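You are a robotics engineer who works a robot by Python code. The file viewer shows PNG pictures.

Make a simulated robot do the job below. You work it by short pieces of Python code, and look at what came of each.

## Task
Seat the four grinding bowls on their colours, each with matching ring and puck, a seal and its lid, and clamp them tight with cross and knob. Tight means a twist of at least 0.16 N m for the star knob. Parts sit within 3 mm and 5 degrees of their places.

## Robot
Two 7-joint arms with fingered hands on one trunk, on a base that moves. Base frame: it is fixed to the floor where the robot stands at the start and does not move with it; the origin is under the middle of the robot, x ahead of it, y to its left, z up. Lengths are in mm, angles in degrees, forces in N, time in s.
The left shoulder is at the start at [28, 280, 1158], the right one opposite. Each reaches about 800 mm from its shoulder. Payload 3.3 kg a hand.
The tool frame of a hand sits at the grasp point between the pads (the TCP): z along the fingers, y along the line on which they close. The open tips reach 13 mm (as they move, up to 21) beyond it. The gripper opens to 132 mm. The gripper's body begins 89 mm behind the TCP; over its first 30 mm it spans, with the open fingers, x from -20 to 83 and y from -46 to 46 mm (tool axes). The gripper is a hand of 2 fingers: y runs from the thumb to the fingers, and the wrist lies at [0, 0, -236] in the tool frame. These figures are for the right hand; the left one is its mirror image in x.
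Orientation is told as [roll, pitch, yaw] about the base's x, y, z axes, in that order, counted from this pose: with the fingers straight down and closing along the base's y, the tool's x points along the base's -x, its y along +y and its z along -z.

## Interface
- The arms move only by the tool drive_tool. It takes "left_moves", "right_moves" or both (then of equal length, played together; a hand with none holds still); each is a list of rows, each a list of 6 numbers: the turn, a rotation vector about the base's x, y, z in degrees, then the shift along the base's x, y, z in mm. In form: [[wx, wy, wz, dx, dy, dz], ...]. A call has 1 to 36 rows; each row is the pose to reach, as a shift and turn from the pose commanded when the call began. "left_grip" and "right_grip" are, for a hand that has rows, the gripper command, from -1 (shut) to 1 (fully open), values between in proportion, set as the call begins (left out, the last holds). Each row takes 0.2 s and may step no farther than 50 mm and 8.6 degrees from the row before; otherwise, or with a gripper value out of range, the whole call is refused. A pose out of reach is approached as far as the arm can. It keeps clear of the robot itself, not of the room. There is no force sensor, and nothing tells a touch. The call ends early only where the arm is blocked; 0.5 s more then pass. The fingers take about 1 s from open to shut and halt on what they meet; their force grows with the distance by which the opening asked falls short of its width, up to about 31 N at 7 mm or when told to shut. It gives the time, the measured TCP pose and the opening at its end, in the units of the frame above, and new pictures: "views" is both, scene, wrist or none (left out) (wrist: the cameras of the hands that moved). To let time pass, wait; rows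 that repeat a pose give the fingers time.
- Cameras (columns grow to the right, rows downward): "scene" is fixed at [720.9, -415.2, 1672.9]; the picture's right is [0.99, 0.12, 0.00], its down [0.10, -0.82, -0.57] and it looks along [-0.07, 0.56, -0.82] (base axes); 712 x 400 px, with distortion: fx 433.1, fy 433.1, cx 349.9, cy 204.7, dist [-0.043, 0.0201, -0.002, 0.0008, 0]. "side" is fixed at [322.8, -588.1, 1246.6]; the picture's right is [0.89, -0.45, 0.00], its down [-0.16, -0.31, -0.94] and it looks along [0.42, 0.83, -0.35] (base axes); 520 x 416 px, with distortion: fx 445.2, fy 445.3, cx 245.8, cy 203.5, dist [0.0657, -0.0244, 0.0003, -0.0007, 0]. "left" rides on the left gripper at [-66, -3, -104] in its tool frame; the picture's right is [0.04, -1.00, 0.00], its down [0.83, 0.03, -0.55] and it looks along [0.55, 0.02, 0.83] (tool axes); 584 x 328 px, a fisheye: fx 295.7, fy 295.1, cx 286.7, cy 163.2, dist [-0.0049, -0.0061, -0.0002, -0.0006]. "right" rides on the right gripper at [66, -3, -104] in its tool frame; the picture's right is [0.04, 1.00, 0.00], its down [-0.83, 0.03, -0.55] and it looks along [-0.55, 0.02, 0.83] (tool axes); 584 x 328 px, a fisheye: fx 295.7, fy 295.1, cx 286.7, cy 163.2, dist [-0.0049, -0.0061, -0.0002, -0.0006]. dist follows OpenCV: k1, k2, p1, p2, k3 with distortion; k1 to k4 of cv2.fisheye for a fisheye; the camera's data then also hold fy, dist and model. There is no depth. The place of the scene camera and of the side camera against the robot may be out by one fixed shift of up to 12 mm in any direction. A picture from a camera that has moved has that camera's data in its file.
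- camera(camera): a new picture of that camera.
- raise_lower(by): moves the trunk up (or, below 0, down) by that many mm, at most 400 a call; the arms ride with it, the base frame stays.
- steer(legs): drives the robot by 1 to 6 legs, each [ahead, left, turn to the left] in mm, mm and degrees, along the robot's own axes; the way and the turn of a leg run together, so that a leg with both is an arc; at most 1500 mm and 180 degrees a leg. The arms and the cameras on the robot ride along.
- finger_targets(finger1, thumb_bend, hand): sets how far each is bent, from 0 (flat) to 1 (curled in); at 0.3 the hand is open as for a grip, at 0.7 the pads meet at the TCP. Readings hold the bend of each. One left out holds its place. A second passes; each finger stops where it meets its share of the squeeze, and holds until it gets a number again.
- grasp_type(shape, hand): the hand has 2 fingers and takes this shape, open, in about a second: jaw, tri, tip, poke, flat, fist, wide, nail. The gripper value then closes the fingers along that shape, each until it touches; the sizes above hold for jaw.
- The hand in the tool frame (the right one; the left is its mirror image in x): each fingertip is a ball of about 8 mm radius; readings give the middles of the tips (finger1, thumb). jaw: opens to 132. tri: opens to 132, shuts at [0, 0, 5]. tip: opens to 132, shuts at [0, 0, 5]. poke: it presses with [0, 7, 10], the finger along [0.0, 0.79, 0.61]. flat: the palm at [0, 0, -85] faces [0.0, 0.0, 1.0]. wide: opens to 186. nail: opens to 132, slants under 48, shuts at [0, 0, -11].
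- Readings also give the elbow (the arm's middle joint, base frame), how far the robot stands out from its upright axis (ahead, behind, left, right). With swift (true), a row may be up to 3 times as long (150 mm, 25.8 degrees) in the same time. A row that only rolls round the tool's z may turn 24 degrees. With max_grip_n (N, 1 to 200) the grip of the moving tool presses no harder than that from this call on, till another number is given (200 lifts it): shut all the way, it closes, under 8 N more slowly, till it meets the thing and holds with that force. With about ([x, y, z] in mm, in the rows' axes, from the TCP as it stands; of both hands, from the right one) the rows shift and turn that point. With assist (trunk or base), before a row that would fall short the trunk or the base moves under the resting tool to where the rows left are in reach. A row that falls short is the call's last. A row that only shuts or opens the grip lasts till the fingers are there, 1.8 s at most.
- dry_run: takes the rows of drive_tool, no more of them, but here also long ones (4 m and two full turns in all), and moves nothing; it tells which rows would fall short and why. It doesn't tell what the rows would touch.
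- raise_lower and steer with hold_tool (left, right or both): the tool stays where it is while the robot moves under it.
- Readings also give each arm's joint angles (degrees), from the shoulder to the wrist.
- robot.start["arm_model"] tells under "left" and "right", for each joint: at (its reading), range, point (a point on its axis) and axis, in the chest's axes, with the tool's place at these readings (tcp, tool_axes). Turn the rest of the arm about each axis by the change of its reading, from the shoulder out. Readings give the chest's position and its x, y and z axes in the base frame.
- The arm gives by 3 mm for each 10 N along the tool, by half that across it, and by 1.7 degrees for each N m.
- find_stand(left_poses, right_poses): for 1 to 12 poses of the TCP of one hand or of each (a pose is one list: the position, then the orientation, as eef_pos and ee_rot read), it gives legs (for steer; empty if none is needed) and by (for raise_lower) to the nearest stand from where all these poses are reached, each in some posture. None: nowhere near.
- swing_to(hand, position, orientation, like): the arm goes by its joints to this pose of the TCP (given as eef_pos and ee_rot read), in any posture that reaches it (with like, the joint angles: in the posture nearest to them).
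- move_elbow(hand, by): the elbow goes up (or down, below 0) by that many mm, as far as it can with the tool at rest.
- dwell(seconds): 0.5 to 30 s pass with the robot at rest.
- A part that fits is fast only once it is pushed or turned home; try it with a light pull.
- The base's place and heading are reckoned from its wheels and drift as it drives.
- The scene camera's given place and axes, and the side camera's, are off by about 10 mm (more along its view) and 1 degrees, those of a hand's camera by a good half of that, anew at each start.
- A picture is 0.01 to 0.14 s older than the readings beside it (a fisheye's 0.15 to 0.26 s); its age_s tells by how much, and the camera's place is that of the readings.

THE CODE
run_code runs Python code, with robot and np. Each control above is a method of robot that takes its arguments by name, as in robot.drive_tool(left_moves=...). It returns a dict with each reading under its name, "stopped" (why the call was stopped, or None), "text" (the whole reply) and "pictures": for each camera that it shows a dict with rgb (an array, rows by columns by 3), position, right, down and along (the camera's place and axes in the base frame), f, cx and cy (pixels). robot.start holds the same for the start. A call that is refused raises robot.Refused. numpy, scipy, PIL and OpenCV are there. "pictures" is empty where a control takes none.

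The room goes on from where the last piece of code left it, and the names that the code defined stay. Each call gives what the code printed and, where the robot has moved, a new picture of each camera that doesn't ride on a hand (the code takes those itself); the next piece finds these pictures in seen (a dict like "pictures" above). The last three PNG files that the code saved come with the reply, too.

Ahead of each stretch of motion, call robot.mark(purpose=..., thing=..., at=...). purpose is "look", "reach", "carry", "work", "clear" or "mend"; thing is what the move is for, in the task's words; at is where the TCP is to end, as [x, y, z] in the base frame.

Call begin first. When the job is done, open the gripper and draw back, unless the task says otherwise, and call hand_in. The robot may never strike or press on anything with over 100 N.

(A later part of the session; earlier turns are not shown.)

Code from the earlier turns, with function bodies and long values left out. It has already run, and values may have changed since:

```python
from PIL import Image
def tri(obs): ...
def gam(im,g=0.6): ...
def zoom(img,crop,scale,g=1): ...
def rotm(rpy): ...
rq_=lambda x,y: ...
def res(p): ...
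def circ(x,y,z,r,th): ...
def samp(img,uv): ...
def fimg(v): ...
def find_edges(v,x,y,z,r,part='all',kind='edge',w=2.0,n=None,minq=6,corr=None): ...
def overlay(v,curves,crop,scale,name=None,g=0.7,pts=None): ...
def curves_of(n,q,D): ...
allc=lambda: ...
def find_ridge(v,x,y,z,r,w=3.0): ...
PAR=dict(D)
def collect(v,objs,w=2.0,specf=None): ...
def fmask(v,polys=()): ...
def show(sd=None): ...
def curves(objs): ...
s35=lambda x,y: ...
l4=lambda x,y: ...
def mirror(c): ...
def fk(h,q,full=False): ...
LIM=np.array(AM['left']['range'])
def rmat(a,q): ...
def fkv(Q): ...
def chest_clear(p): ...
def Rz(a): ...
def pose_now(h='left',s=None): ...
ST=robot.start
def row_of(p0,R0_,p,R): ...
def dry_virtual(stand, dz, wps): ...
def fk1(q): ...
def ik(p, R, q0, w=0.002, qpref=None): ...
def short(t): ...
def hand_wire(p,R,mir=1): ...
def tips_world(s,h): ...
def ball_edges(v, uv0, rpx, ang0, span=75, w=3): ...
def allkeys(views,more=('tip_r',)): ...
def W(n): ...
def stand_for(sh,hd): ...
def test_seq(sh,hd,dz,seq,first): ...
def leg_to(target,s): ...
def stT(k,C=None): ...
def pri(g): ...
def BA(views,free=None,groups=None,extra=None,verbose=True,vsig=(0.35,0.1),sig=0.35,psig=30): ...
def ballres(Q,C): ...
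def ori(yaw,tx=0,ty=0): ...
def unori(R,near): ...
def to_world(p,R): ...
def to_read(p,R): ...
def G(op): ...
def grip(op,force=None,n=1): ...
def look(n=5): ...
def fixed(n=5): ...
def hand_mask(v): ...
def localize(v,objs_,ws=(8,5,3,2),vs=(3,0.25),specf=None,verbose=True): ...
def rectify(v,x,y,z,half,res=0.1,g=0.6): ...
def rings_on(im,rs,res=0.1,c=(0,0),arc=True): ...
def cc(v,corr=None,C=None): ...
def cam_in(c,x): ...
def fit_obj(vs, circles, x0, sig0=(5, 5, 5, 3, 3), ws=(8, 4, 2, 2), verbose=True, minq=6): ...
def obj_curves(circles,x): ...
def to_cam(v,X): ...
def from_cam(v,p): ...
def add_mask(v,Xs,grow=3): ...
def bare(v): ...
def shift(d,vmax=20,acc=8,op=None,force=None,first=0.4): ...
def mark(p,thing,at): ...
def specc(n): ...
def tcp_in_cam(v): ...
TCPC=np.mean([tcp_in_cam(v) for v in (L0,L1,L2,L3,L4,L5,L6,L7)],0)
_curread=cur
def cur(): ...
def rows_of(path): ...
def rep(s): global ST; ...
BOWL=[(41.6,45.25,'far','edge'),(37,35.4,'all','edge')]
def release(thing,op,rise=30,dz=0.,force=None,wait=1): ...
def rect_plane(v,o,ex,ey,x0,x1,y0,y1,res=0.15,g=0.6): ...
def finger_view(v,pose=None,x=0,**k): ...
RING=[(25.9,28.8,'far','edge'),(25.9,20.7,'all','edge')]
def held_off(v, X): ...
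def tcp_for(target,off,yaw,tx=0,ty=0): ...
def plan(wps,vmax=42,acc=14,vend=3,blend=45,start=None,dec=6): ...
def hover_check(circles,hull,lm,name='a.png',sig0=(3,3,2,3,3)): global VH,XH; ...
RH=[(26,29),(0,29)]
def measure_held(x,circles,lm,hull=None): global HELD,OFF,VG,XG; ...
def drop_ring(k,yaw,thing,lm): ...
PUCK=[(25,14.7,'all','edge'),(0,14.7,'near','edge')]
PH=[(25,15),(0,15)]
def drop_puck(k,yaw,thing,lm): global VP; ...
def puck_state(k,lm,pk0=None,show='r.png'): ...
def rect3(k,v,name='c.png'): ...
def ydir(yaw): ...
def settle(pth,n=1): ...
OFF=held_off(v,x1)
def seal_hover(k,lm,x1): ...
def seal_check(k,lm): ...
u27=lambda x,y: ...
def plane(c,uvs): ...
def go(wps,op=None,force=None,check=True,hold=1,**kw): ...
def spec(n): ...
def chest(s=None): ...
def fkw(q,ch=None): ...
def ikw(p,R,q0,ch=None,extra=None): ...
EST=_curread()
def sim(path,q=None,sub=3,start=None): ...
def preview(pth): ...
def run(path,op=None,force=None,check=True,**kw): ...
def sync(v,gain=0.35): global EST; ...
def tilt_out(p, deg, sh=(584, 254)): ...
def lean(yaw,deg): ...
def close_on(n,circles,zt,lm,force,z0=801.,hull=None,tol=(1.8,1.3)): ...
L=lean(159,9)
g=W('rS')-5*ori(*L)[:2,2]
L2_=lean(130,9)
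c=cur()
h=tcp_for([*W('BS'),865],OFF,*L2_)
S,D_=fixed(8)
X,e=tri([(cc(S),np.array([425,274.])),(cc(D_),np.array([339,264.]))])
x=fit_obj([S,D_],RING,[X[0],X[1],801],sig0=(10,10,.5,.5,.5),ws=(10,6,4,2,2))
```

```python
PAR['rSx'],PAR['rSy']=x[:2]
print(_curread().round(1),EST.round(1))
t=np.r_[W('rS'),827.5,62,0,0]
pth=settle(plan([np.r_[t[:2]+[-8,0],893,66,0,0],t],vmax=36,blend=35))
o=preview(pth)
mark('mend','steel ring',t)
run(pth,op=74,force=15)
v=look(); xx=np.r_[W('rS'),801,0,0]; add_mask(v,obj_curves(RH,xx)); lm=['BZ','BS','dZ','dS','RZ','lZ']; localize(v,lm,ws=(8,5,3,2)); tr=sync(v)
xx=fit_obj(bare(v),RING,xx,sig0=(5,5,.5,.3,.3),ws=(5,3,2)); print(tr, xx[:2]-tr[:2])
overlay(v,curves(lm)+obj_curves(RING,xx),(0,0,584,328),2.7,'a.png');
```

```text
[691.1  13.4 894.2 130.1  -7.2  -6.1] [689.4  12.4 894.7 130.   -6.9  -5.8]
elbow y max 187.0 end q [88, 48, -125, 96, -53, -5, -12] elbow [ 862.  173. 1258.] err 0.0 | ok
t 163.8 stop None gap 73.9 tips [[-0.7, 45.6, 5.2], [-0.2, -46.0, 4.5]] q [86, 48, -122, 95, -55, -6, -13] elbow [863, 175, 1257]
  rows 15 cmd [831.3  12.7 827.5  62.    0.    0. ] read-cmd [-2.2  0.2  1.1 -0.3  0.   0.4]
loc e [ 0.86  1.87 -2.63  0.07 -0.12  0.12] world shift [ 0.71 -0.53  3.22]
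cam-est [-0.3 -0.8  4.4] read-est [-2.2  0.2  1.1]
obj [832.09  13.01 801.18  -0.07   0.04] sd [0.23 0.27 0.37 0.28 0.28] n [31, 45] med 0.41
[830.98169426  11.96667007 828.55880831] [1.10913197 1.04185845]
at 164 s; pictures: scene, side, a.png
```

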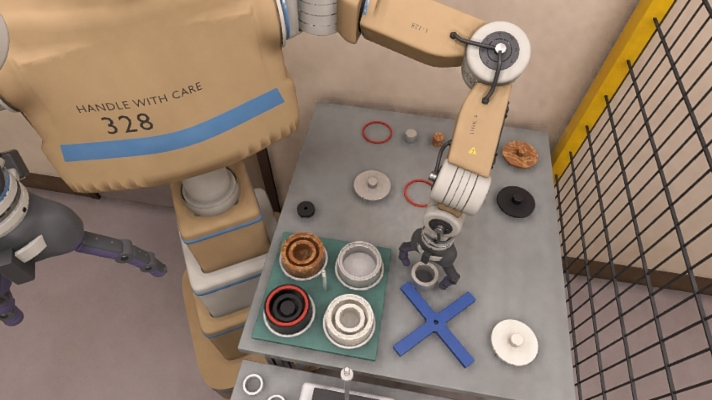

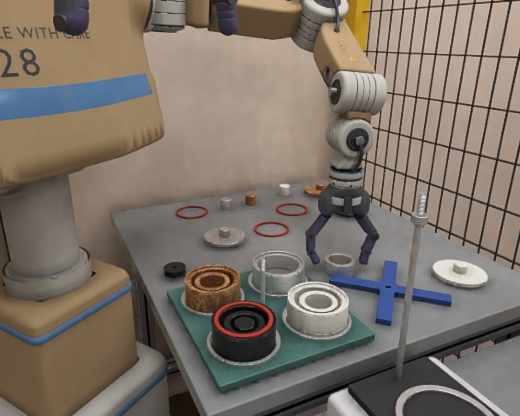

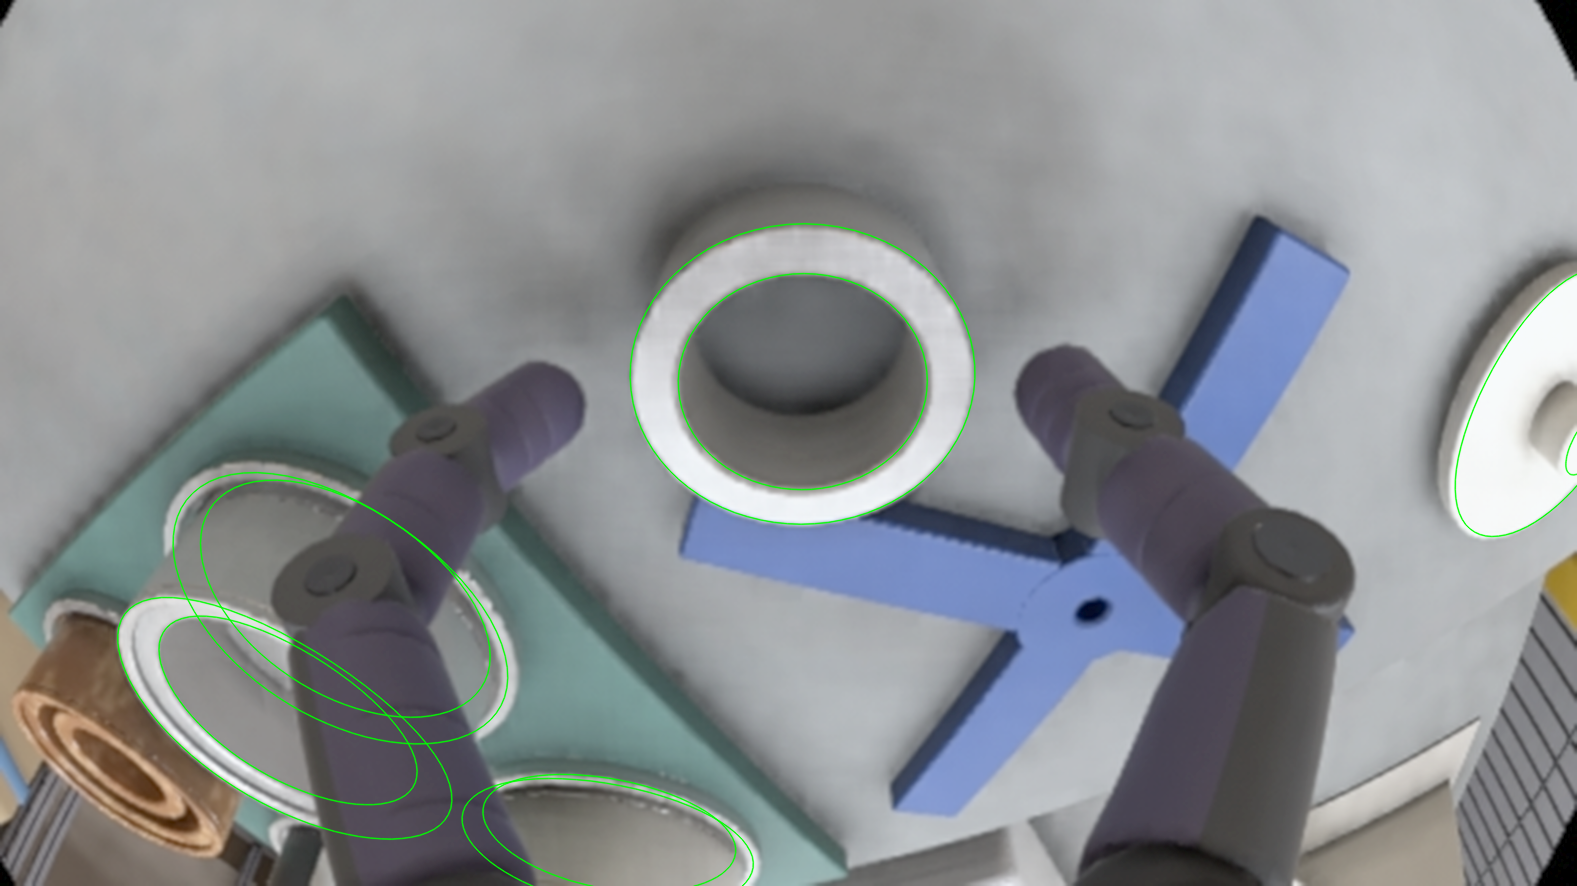

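```python
S,D_=fixed(8)
def tipcurves(e,tips,camv,r=8.3):
    R=ori(*e[3:]); out=[]
    c=cc(camv)
    for t_ in tips:
        C=e[:3]+R@np.array(t_); d=C-c['position']; d/=np.linalg.norm(d); a=np.cross(d,[0,0,1.]); a/=np.linalg.norm(a); b=np.cross(d,a); th=np.linspace(0,2*np.pi,37)
        out.append(C+r*(np.outer(np.cos(th),a)+np.outer(np.sin(th),b)))
    return out
e=np.r_[tr,62,0,0]
Image.fromarray(np.hstack([overlay(S,obj_curves(RING,xx)+tipcurves(e,ST['left_fingertips'],S),(390,235,470,305),9.5),overlay(D_,obj_curves(RING,xx)+tipcurves(e,ST['left_fingertips'],D_),(300,220,380,290),9.5)])).save('a.png')
v=look(); print(v.keys(), v.get('age_s')); add_mask(v,obj_curves(RH,xx)); localize(v,lm,ws=(8,5,3,2)); print(from_cam(v,TCPC))
```

```text
dict_keys(['position', 'right', 'down', 'along', 'f', 'cx', 'cy', 'fy', 'dist', 'model', 'age_s', 'rgb', 'std', 'grp', 'st', 'stand', 'mask']) 0.247
loc e [ 0.85  1.87 -2.61  0.07 -0.12  0.12] world shift [ 0.69 -0.53  3.21]
[830.96143103  11.96616381 831.85894487]
at 164 s; pictures: a.png
```

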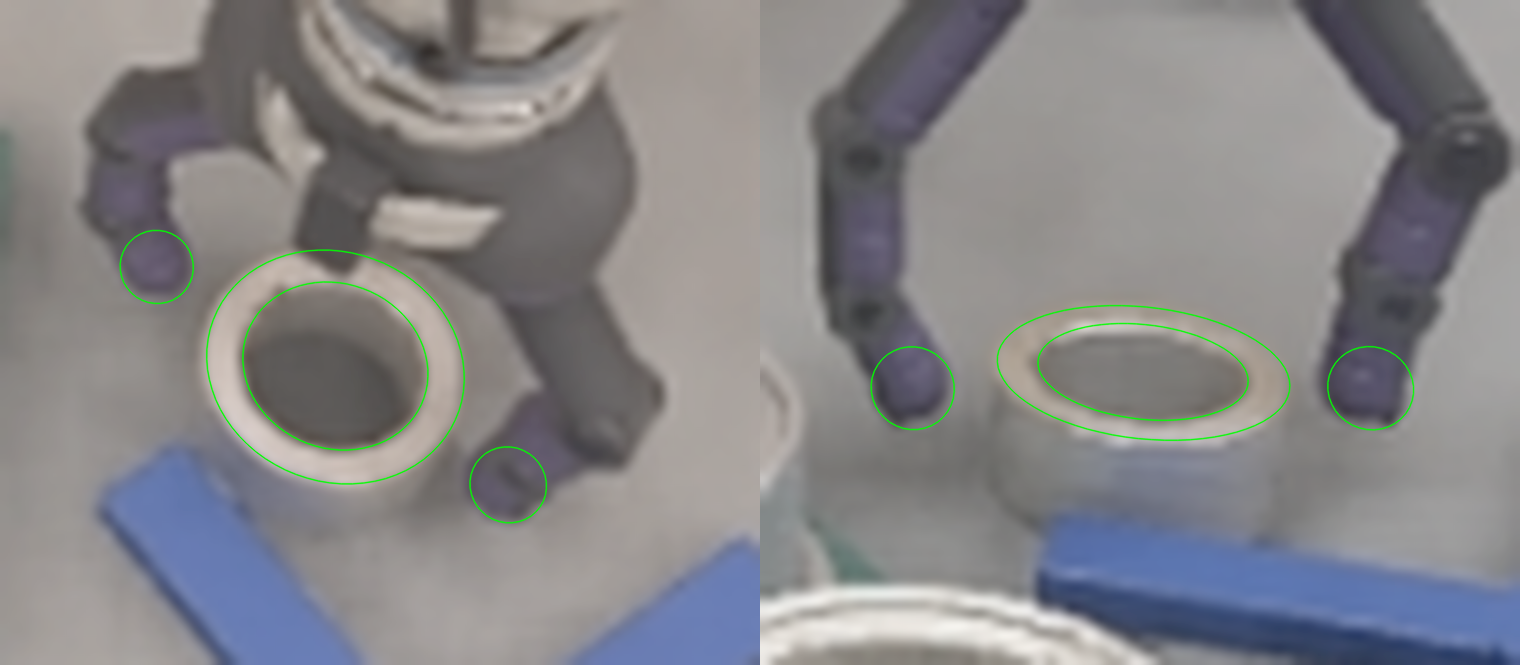

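```python
c=cur(); c[:3]+=[0.9,0.9,-3.0]; run(np.array([c]),check=False)
grip(0,force=16); measure_held(xx,RING,lm,RH)
S,D_=fixed(8); e=np.r_[from_cam(VG,TCPC),62,0,0]; print(e,_curread())
Image.fromarray(np.hstack([overlay(S,obj_curves(RING,XG)+tipcurves(e,ST['left_fingertips'],S),(390,235,470,305),9.5),overlay(D_,obj_curves(RING,XG)+tipcurves(e,ST['left_fingertips'],D_),(300,220,380,290),9.5)])).save('a.png')
```

```text
t 164.5 stop None gap 73.9 tips [[-0.7, 45.6, 5.2], [-0.2, -46.0, 4.5]] q [86, 48, -122, 95, -54, -6, -13] elbow [860, 172, 1252]
  rows 1 cmd [832.1  13.4 824.8  62.    0.    0. ] read-cmd [ 0.6  0.4  0.3 -0.2 -0.1  0.3]
t 166.0 stop None gap 50.2 tips [[-0.2, 33.2, 5.1], [-0.2, -34.4, 4.6]] q [86, 48, -122, 95, -54, -6, -13] elbow [861, 175, 1252]
loc e [-0.56 -0.13 -0.37 -0.   -0.08 -0.09] world shift [-0.32  0.56  0.24]
cam-est [-0.4  0.9  0. ] read-est [ 0.6  0.5 -0.1]
obj [831.33  13.91 801.31  -0.13   0.06] sd [0.23 0.29 0.36 0.28 0.28] n [23, 41] med 0.33
OFF [ 0.52  0.14 23.47]
[831.6976827   14.30524995 824.77599029  62.           0.           0.        ] [832.73205746  13.83418625 824.65364211  61.75769421  -0.10856877   0.34635147]
at 166 s; pictures: scene, side, g.png, a.png
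```

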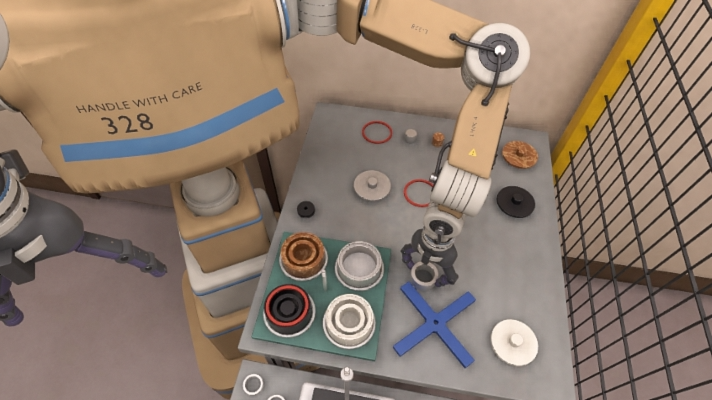

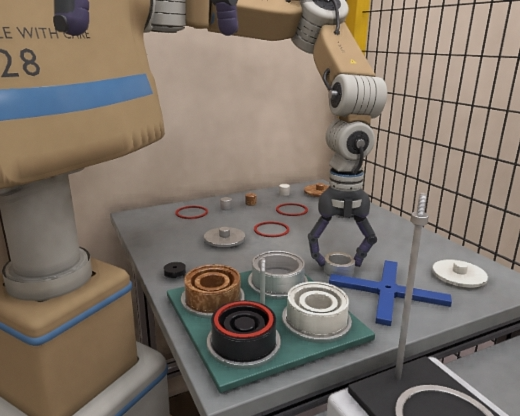

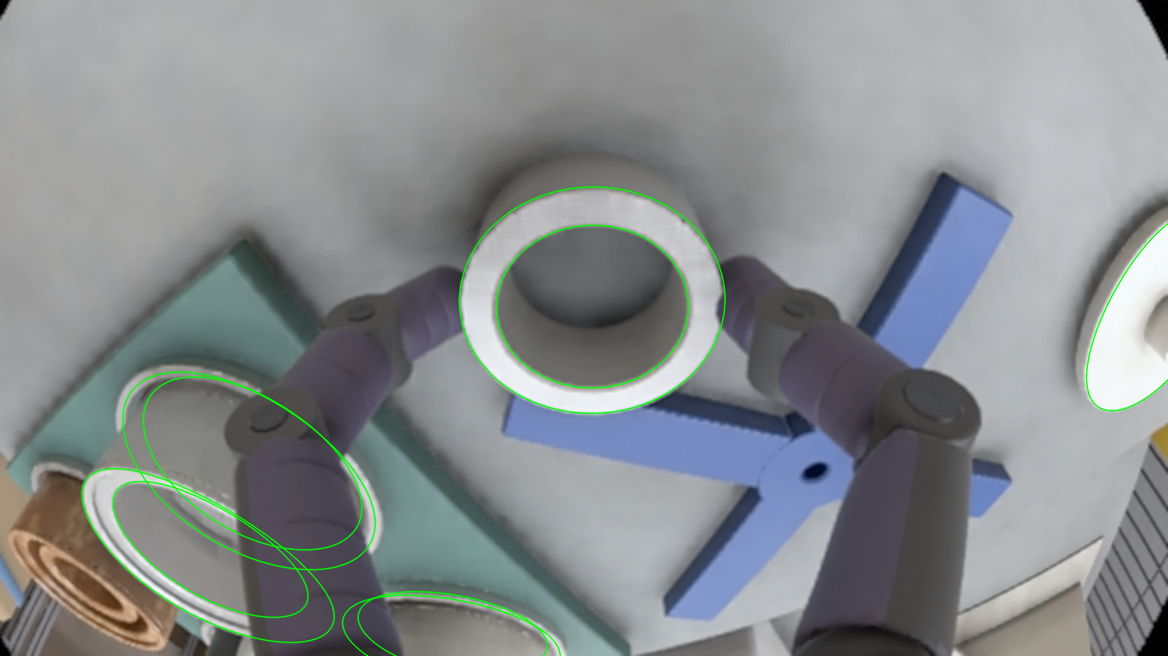

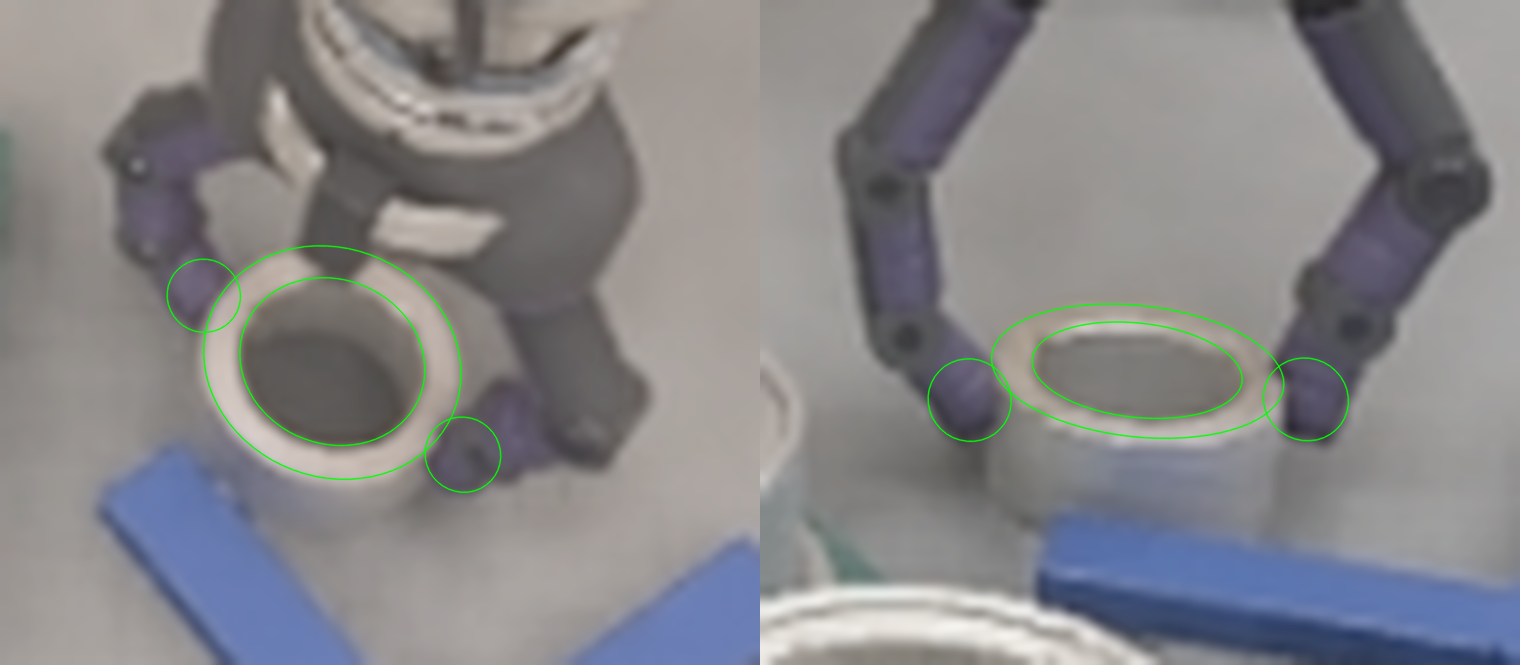

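```python
t=tcp_for([*W('BS'),865],OFF,62); c=cur()
pth=settle(plan([np.r_[c[:2],900,62,0,0],np.r_[t[:2],900,62,0,0],t],vmax=30,acc=10,blend=30))
mark('carry','steel ring',np.r_[t[:2],864.6]); run(pth)
print('gap',ST['left_finger_gap'])
lm=['BS','dS','BA','dA','BZ','dZ','RZ','RA','BN']
x=hover_check(RING,RH,lm); print('ring-bowl',(x[:2]-W('BS')).round(2))
xb=fit_obj(VH,BOWL,[*W('BS'),815.3],sig0=(3,3,.5,.3,.3),ws=(4,2,2)); print(xb[:2]-W('BS'))
```

```text
t 168.5 stop None gap 50.6 tips [[-0.2, 33.2, 5.1], [-0.2, -34.4, 4.6]] q [91, 37, -116, 124, -68, -14, 26] elbow [840, 116, 1276]
  rows 12 cmd [691.6  10.3 888.5  62.    0.    0. ] read-cmd [-0.3  0.8  0.8 -0.2 -0.1  0.1]
gap 50.6
loc e [ 1.6   2.4  -1.92  0.1   0.1  -0.05] world shift [ 0.9  -1.61  2.93]
cam-est [ 0.  -0.2  3.7] read-est [-0.3  0.8  0.8]
pred [691.3    9.75 868.72   0.     0.  ]
obj [692.02  10.72 869.94  -0.13  -0.29] sd [0.58 0.79 0.91 0.9  0.95] n [22, 52] med 0.35
ring-bowl [0.77 0.78]
obj [692.13   9.33 815.33  -0.    -0.  ] sd [0.3  0.38 0.49 0.3  0.3 ] n [1, 26] med 0.39
[ 0.87165218 -0.60702398]
at 169 s; pictures: scene, side, a.png
```

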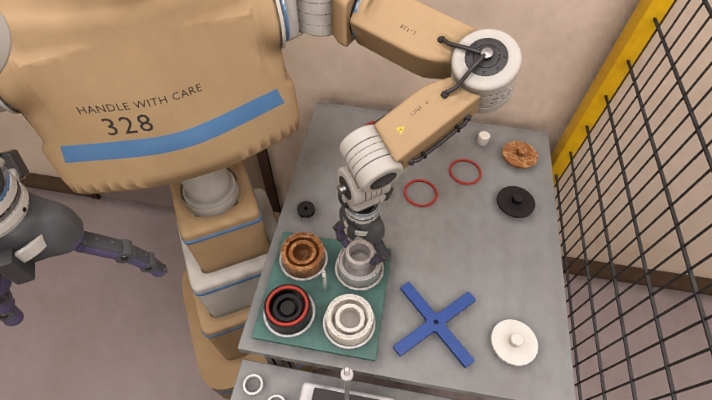

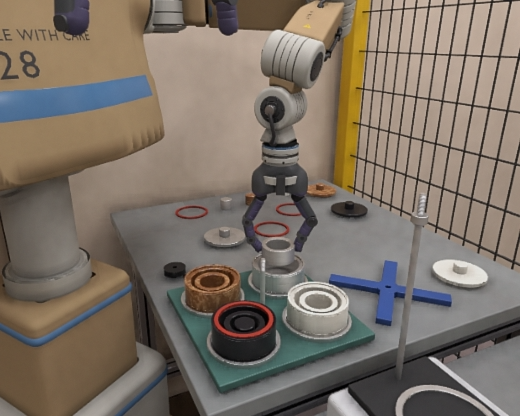

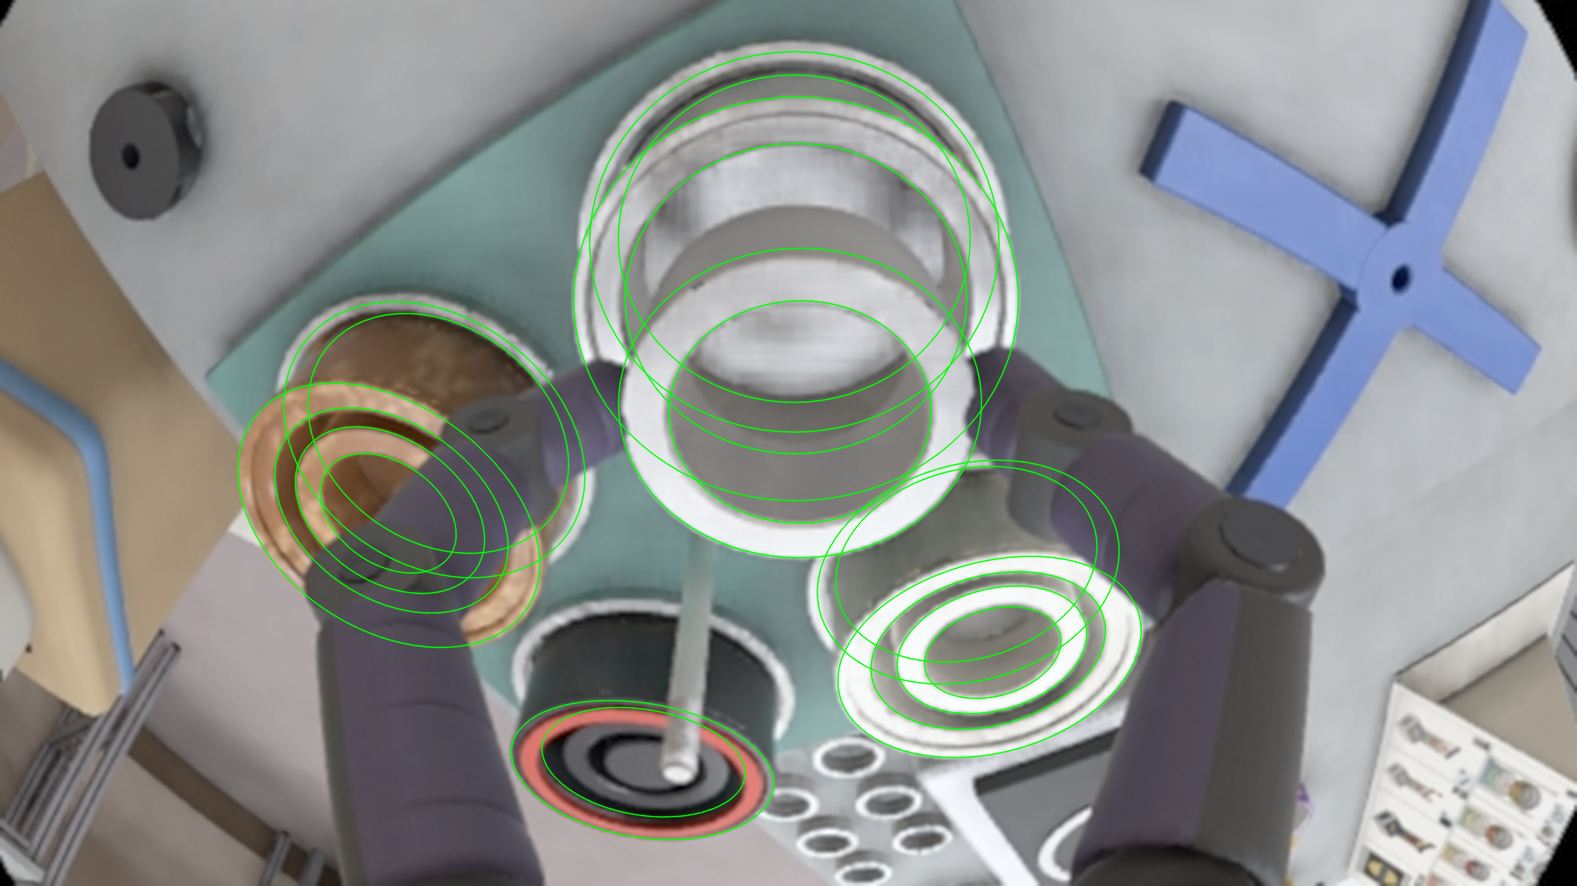

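```python
KEEP=[VH]
t=tcp_for([*(W('BS')+[0.2,-0.3]),841.2],OFF,62); print(t); shift(t-cur(),vmax=14,acc=6)
release('steel ring',61,rise=0)
k='S'
v=look(); localize(v,lm,ws=(5,3,2,2)); sync(v); KEEP.append(v)
xr=fit_obj(v,RING,[*W('B'+k),824.5],sig0=(3,3,1,1,1),ws=(6,4,2,2)); xb=fit_obj(v,BOWL,[*W('B'+k),815.3],sig0=(3,3,.5,.3,.3),ws=(4,2,2))
print('RING-BOWL',(xr-xb).round(1)); overlay(v,curves(lm)+obj_curves(RING,xr)+obj_curves(BOWL,xb),(0,0,584,328),2.7,'r.png')
PAR['R'+k+'x'],PAR['R'+k+'y']=W('B'+k)+(xr-xb)[:2]
```

```text
[691.82295856  10.03442228 864.66738242  62.           0.           0.        ]
t 169.6 stop None gap 50.7 tips [[-0.2, 33.2, 5.1], [0.3, -32.5, 3.7]] q [87, 36, -117, 121, -66, -17, 23] elbow [838, 115, 1260]
  rows 5 cmd [691.8  10.  864.7  62.    0.    0. ] read-cmd [ 0.9 -1.   2.  -0.2 -0.4  0. ]
t 171.4 stop None gap 57.8 tips [[0.1, 35.2, 4.4], [-0.3, -36.9, 4.3]] q [87, 36, -117, 121, -66, -17, 23] elbow [837, 113, 1259]
  rows 1 cmd [691.8  10.  864.7  62.    0.    0. ] read-cmd [ 0.6 -0.8  1.9 -0.2 -0.3  0.1]
loc e [ 0.34 -1.43  0.39  0.13  0.07  0.  ] world shift [ 0.79  0.66 -1.12]
cam-est [0.3 0.5 1. ] read-est [ 0.6 -0.8  1.9]
obj [692.4   10.84 825.55  -0.87   0.66] sd [0.39 0.52 0.61 0.71 0.73] n [28, 43] med 0.33
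obj [691.19   9.85 815.64  -0.07   0.08] sd [0.29 0.28 0.34 0.27 0.28] n [16, 41] med 0.33
RING-BOWL [ 1.2  1.   9.9 -0.8  0.6]
at 171 s; pictures: scene, side, r.png
```

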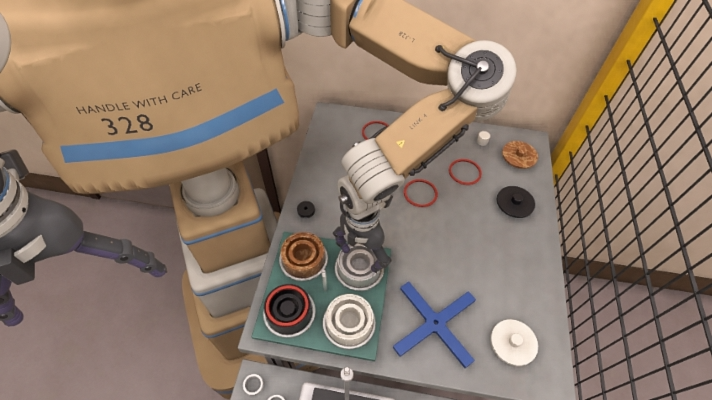

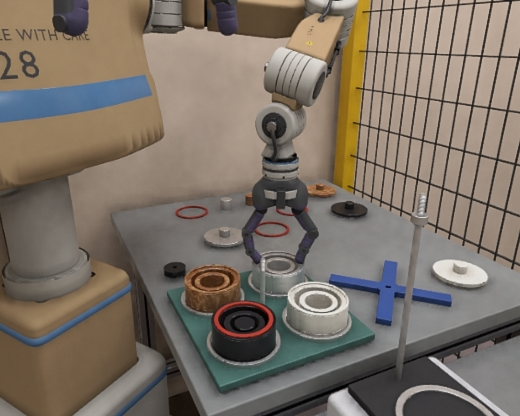

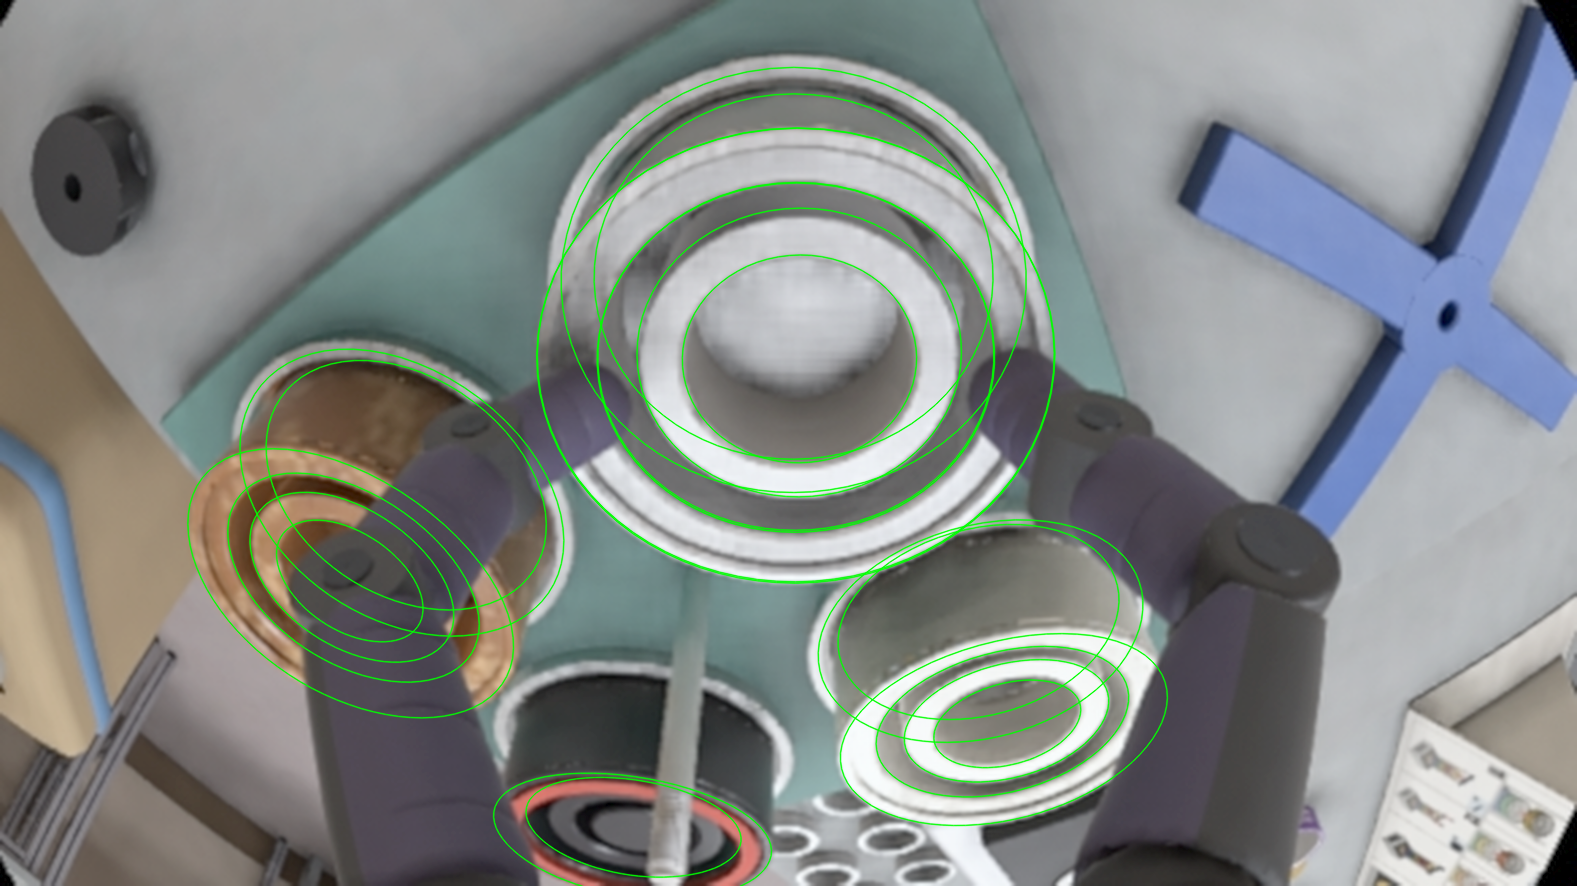

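```python
PAR['RSx'],PAR['RSy']=W('BS')+[0.8,0.5]
for n in ['pA','pZ','pS','lA','lN','s3','s2']:
  for yaw in (120,):
    t=np.r_[W(n),828,yaw,0,0]; c=cur()
    pth=plan([np.r_[c[:2],895,c[3:]],np.r_[t[:2],895,t[3:]],t])
    print(n,yaw,len(pth),end=' '); o=preview(pth)
```

```text
pA 120 17 elbow y max 522.0 end q [101, 131, -128, 103, -61, -13, -30] elbow [ 699.  516. 1235.] err 0.0 | ok
pZ 120 19 elbow y max 480.0 end q [106, 108, -140, 65, -55, 10, -38] elbow [ 793.  450. 1244.] err 0.0 | ok
pS 120 17 elbow y max 397.0 end q [-6, 104, -99, 119, 16, -14, -7] elbow [ 831.  397. 1329.] err 13.0 | row 6, 7, 8, 9, 10, 11, 12 j3, 4  21.0/3.0
lA 120 20 elbow y max 423.0 end q [57, 77, -129, 33, -26, 46, -11] elbow [ 853.  337. 1220.] err 0.0 | ok
lN 120 17 elbow y max 350.0 end q [79, 72, -125, 54, -48, 21, -9] elbow [ 867.  298. 1246.] err 0.0 | ok
s3 120 16 elbow y max 460.0 end q [100, 105, -134, 94, -54, -5, -12] elbow [ 802.  442. 1255.] err 0.0 | ok
s2 120 14 elbow y max 426.0 end q [90, 95, -135, 123, -49, -23, 19] elbow [ 831.  402. 1264.] err 0.0 | ok
at 171 s; pictures: scene, side
```

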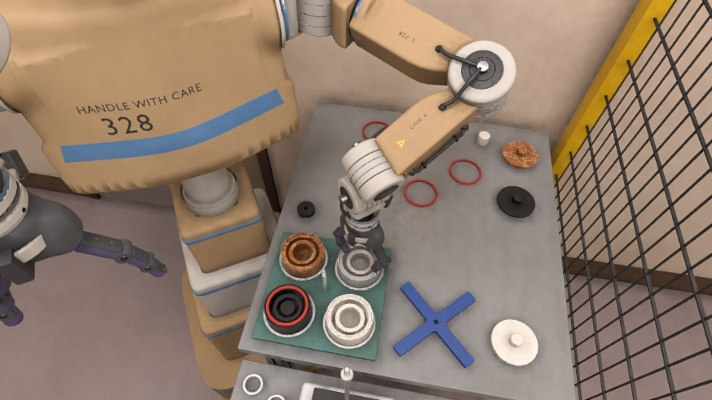

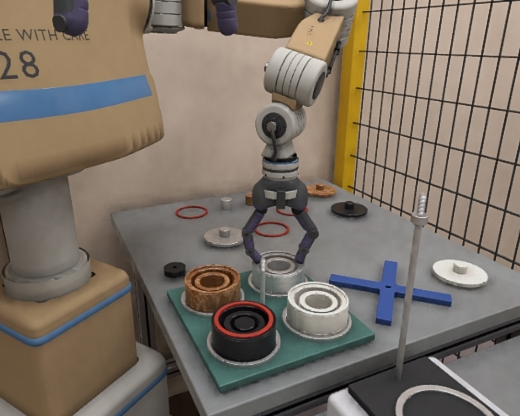

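```python
def qfor(w,ez=None,q0=None,ey=None):
    pr,Rr=to_read(np.array(w[:3],float),ori(*w[3:])); q0=np.array(ST['left_joint angles'] if q0 is None else q0,float)
    ex=(lambda q,Ps:[0.3*(Ps[3][2]-ez)]) if ez else ((lambda q,Ps:[0.3*(Ps[3][1]-ey)]) if ey else None)
    q,e=ikw(pr,Rr,q0,extra=ex); return q,e,fkw(q)[2][3]
print(LIM.T)
for n,yaw in (('pA',150),('pZ',140)):
  for z in (885,828):
    for ez in (1260,1290,1310,1330,1350):
        q,e,el=qfor([*W(n),z,yaw,0,0],ez,q0=[70,110,-120,100,-30,-10,0]); print(n,z,ez,q.round().astype(int),round(e,1),el.round())
def jpath(qa,qb,n=21):
    out=[]
    for u in np.linspace(0,1,n):
        p,R,Ps=fkw(qa+(qb-qa)*u); out.append(np.r_[p,Ps[3],np.degrees(np.arccos(-R[2,2]))])
    return np.array(out)
```

```text
[[ -66.  -23. -147.    2.  -84. -115. -172.]
 [ 170.  147.  147.  144.   84.  115.  172.]]
pA 885 1260 [  94  132 -114  109  -71   -9    6] 0.0 [ 694.  521. 1260.]
pA 885 1290 [  84  129 -114  110  -61   -6    9] 0.0 [ 707.  516. 1290.]
pA 885 1310 [  77  127 -114  111  -54   -4   11] 0.0 [ 717.  510. 1310.]
pA 885 1330 [  68  125 -113  112  -47   -2   13] 0.0 [ 730.  500. 1330.]
pA 885 1350 [  57  123 -111  113  -38    0   16] 0.0 [ 746.  485. 1350.]
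pA 828 1260 [  93  125 -130  103  -52   -9    5] 0.0 [ 722.  507. 1260.]
pA 828 1290 [  79  119 -130  104  -40   -5   10] 0.0 [ 748.  492. 1290.]
pA 828 1310 [  65  114 -127  105  -29   -3   15] 0.0 [ 770.  474. 1310.]
pA 828 1330 [  36  108 -113  106  -13   -1   23] 0.0 [ 804.  436. 1330.]
pA 828 1350 [  5 106 -94 106   0   0  29] 1.3 [ 826.  402. 1336.]
pZ 885 1260 [  98  111 -118   69  -69    5  -21] 0.0 [ 783.  463. 1260.]
pZ 885 1290 [  76  109 -112   73  -57   14  -12] 0.0 [ 792.  455. 1290.]
pZ 885 1310 [  58  107 -105   76  -46   19   -5] 0.0 [ 800.  444. 1310.]
pZ 885 1330 [ 35 107 -95  79 -32  23   4] 0.0 [ 811.  426. 1330.]
pZ 885 1350 [-12 109 -76  81  -1  27  24] 0.1 [ 837.  376. 1349.]
pZ 828 1260 [  93  103 -140   67  -45   16   -9] 0.0 [ 807.  437. 1260.]
pZ 828 1290 [ 27  97 -99  72 -19  24  11] 0.0 [ 829.  407. 1290.]
pZ 828 1310 [-28 100 -61  73   0  25  24] 1.4 [ 844.  379. 1298.]
pZ 828 1330 [-26 100 -63  75   0  24  24] 3.5 [ 844.  379. 1301.]
pZ 828 1350 [-25 101 -64  76   0  23  24] 5.5 [ 844.  378. 1304.]
at 171 s; pictures: none, as the robot has not moved
```

```python
c=cur()
def chain(wps_list,q=None,start=None,dry=True):
    st=cur() if start is None else start; allp=[]
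    for wps in wps_list:
        p=plan(wps,start=st); allp.append(p); st=p[-1]
    P=np.vstack(allp); o=sim(P); i=0
    for p in allp:
        s=o[i:i+len(p)]; i+=len(p); print('  n',len(p),'elb y max',s[:,8].max().round(),'q',s[-1,:7].round().astype(int).tolist(),'err',s[:,-1].max().round(1))
    if dry:
        ks=[]; i=0
        for wps in wps_list: ks+=[np.r_[w,np.zeros(6-len(w))] for w in wps]
        print('  dry',short(robot.dry_run(left_moves=rows_of(np.array(ks,float)))['text']))
    return allp,o
for yaw,dg in ((110,-14),(110,-20),(130,-18),(90,-18)):
    L=lean(yaw,dg); print(yaw,dg,np.round(L,1))
    for y2 in (yaw-40,yaw-90):
        L2=lean(y2,dg)
        chain([[np.r_[c[:2],895,c[3:]],[*W('pA'),885,*L],[*W('pA'),828,*L]],[[*W('pA'),900,*L],[700,170,905,*lean((yaw+y2)/2,dg)],[*W('BA'),905,*L2],[*W('BA'),865,*L2]]])
```

```text
110 -14 [110.   13.2   4.8]
  n 17 elb y max 485.0 q [98, 114, -135, 102, -66, -16, -21] err 0.0
  n 19 elb y max 488.0 q [92, -1, -123, 113, -66, 1, 60] err 5.6
  dry ok
  n 17 elb y max 485.0 q [98, 114, -135, 102, -66, -16, -21] err 0.0
  n 20 elb y max 489.0 q [53, 42, -91, 128, -65, -42, -30] err 226.3
  dry row 5, 6, 7 j4, 5  136.0/21.0
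110 -20 [110.   18.8   6.8]
  n 17 elb y max 462.0 q [94, 104, -137, 101, -66, -14, -13] err 0.0
  n 19 elb y max 462.0 q [-65, 142, 36, 130, -37, 7, 33] err 108.4
  dry row 5, 6, 7 j5  167.0/11.0
  n 17 elb y max 462.0 q [94, 104, -137, 101, -66, -14, -13] err 0.0
  n 20 elb y max 463.0 q [-66, 141, 36, 142, -38, -15, -16] err 106.8
  dry row 5, 6, 7 j5  177.0/28.0
130 -18 [130.   13.8  11.6]
  n 17 elb y max 467.0 q [96, 106, -137, 95, -66, -5, -1] err 0.0
  n 19 elb y max 468.0 q [80, 7, -108, 105, -81, 1, 68] err 0.0
  dry ok
  n 17 elb y max 467.0 q [96, 106, -137, 95, -66, -5, -1] err 0.0
  n 20 elb y max 468.0 q [90, -10, -123, 111, -73, -1, 39] err 3.8
  dry row 5, 6, 7 j5  144.0/23.0
90 -18 [90. 18.  0.]
  n 17 elb y max 479.0 q [99, 112, -138, 108, -66, -25, -33] err 0.0
  n 19 elb y max 479.0 q [-64, 147, 36, 134, -37, -1, 17] err 102.3
  dry row 5, 6, 7 j5  168.0/12.0
  n 17 elb y max 479.0 q [99, 112, -138, 108, -66, -25, -33] err 0.0
  n 20 elb y max 481.0 q [-57, 140, 25, 143, -27, -15, -45] err 121.3
  dry row 5, 6, 7 j4, 5  176.0/28.0
at 171 s; pictures: scene, side
```

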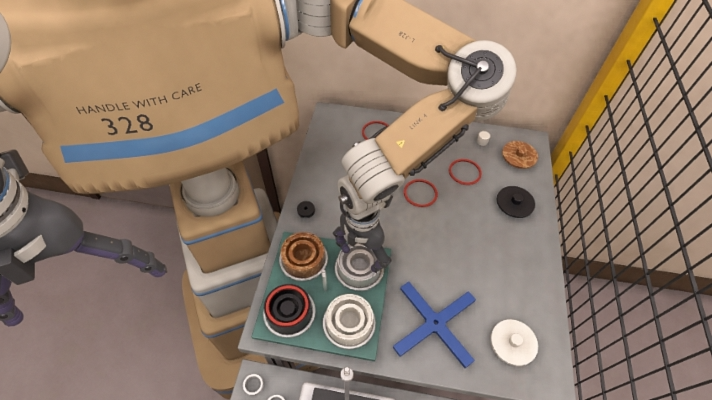

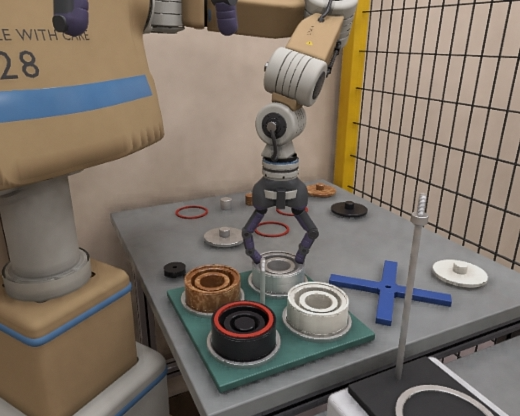

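```python
for yaw,dg in ((125,-20),(140,-20),(120,-22)):
    L=lean(yaw,dg); print(yaw,dg,np.round(L,1))
    for y2 in (130,160):
        L2=lean(y2,dg)
        chain([[np.r_[c[:2],895,c[3:]],[780,200,890,*lean(100,dg)],[*(W('pA')+[0,-15]),865,*L],[*W('pA'),828,*L]],[[*W('pA'),860,*L],[780,170,890,*lean((yaw+y2)/2,dg)],[680,40,905,*L2],[*W('BA'),900,*L2],[*W('BA'),865,*L2]]])
```

```text
125 -20 [125.   16.4  11.5]
  n 17 elb y max 445.0 q [94, 103, -138, 95, -66, -6, -3] err 0.0
  n 19 elb y max 449.0 q [83, 18, -113, 109, -66, 5, 99] err 0.0
  dry ok
  n 17 elb y max 445.0 q [94, 103, -138, 95, -66, -6, -3] err 0.0
  n 19 elb y max 449.0 q [82, 28, -113, 117, -57, -2, 124] err 0.0
  dry ok
140 -20 [140.   12.9  15.3]
  n 17 elb y max 445.0 q [95, 103, -138, 90, -66, 1, 6] err 0.0
  n 19 elb y max 449.0 q [84, 18, -114, 109, -65, 5, 99] err 0.0
  dry ok
  n 17 elb y max 445.0 q [95, 103, -138, 90, -66, 1, 6] err 0.0
  n 19 elb y max 449.0 q [83, 28, -115, 117, -56, -2, 124] err 0.0
  dry ok
120 -22 [120.   19.1  11. ]
  n 17 elb y max 436.0 q [93, 100, -138, 96, -66, -7, -4] err 0.0
  n 19 elb y max 440.0 q [83, 18, -112, 107, -66, 7, 97] err 0.0
  dry ok
  n 17 elb y max 436.0 q [93, 100, -138, 96, -66, -7, -4] err 0.0
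  n 19 elb y max 440.0 q [81, 30, -112, 116, -57, 0, 122] err 0.0
  dry ok
at 171 s; pictures: scene, side
```

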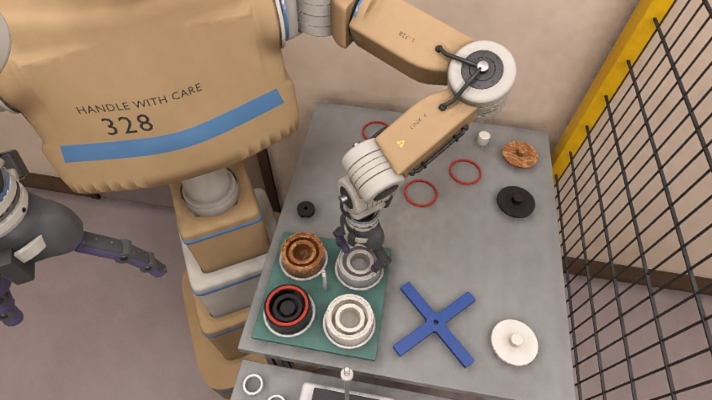

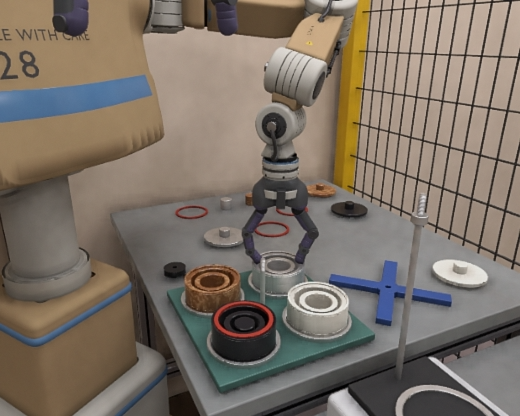

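```python
L=lean(130,-18); R=ori(*L); c=cur()
t=np.r_[W('pA')-4.8*R[:2,2],827.6,L]
mark('clear','steel ring',np.r_[c[:2],895])
pth=settle(plan([np.r_[c[:2],900,c[3:]],[780,200,890,*lean(100,-18)],np.r_[t[:2]+[0,-6],862,L],t],blend=30),2)
o=preview(pth)
mark('reach','agate puck',t)
run(pth,op=56,force=10)
lm=['pS','pZ','s2','s3','s4','lA','lS']
v=look(); xx=np.r_[W('pA'),801,0,0]; add_mask(v,obj_curves(PH,xx)); localize(v,lm,ws=(8,5,3,2)); tr=sync(v)
xx=fit_obj(bare(v),PUCK,xx,sig0=(5,5,.5,.3,.3),ws=(5,3,2)); err=np.r_[xx[:2]-4.8*R[:2,2],827.6]-tr; print(tr.round(1), err.round(1), (R.T@np.r_[err[:2],0]).round(1))
overlay(v,curves(lm)+obj_curves(PUCK,xx),(0,0,584,328),2.7,'a.png');
```

```text
elbow y max 456.0 end q [95, 106, -137, 95, -66, -5, -1] elbow [ 799.  446. 1258.] err 0.0 | ok
t 175.5 stop None gap 55.8 tips [[-0.8, 35.5, 5.0], [-0.4, -36.9, 5.3]] q [81, 102, -131, 95, -58, -2, 2] elbow [811, 433, 1276]
  rows 19 cmd [852.2 415.8 827.6 130.   13.8  11.6] read-cmd [-1.   0.3 -1.  -0.4 -0.2 -0. ]
loc e [-1.54  0.94 -0.88 -0.01 -0.07  0.06] world shift [-0.81 -1.45  1.13]
cam-est [-1.5  0.9  0.8] read-est [-1.   0.3 -1. ]
obj [851.42 417.02 801.06   0.05  -0.01] sd [0.21 0.2  0.46 0.29 0.29] n [64, 18] med 0.69
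[850.7 416.7 826.6] [ 1.7 -0.8  1. ] [ 1.6 -0.8 -0.5]
at 175 s; pictures: scene, side, a.png
```

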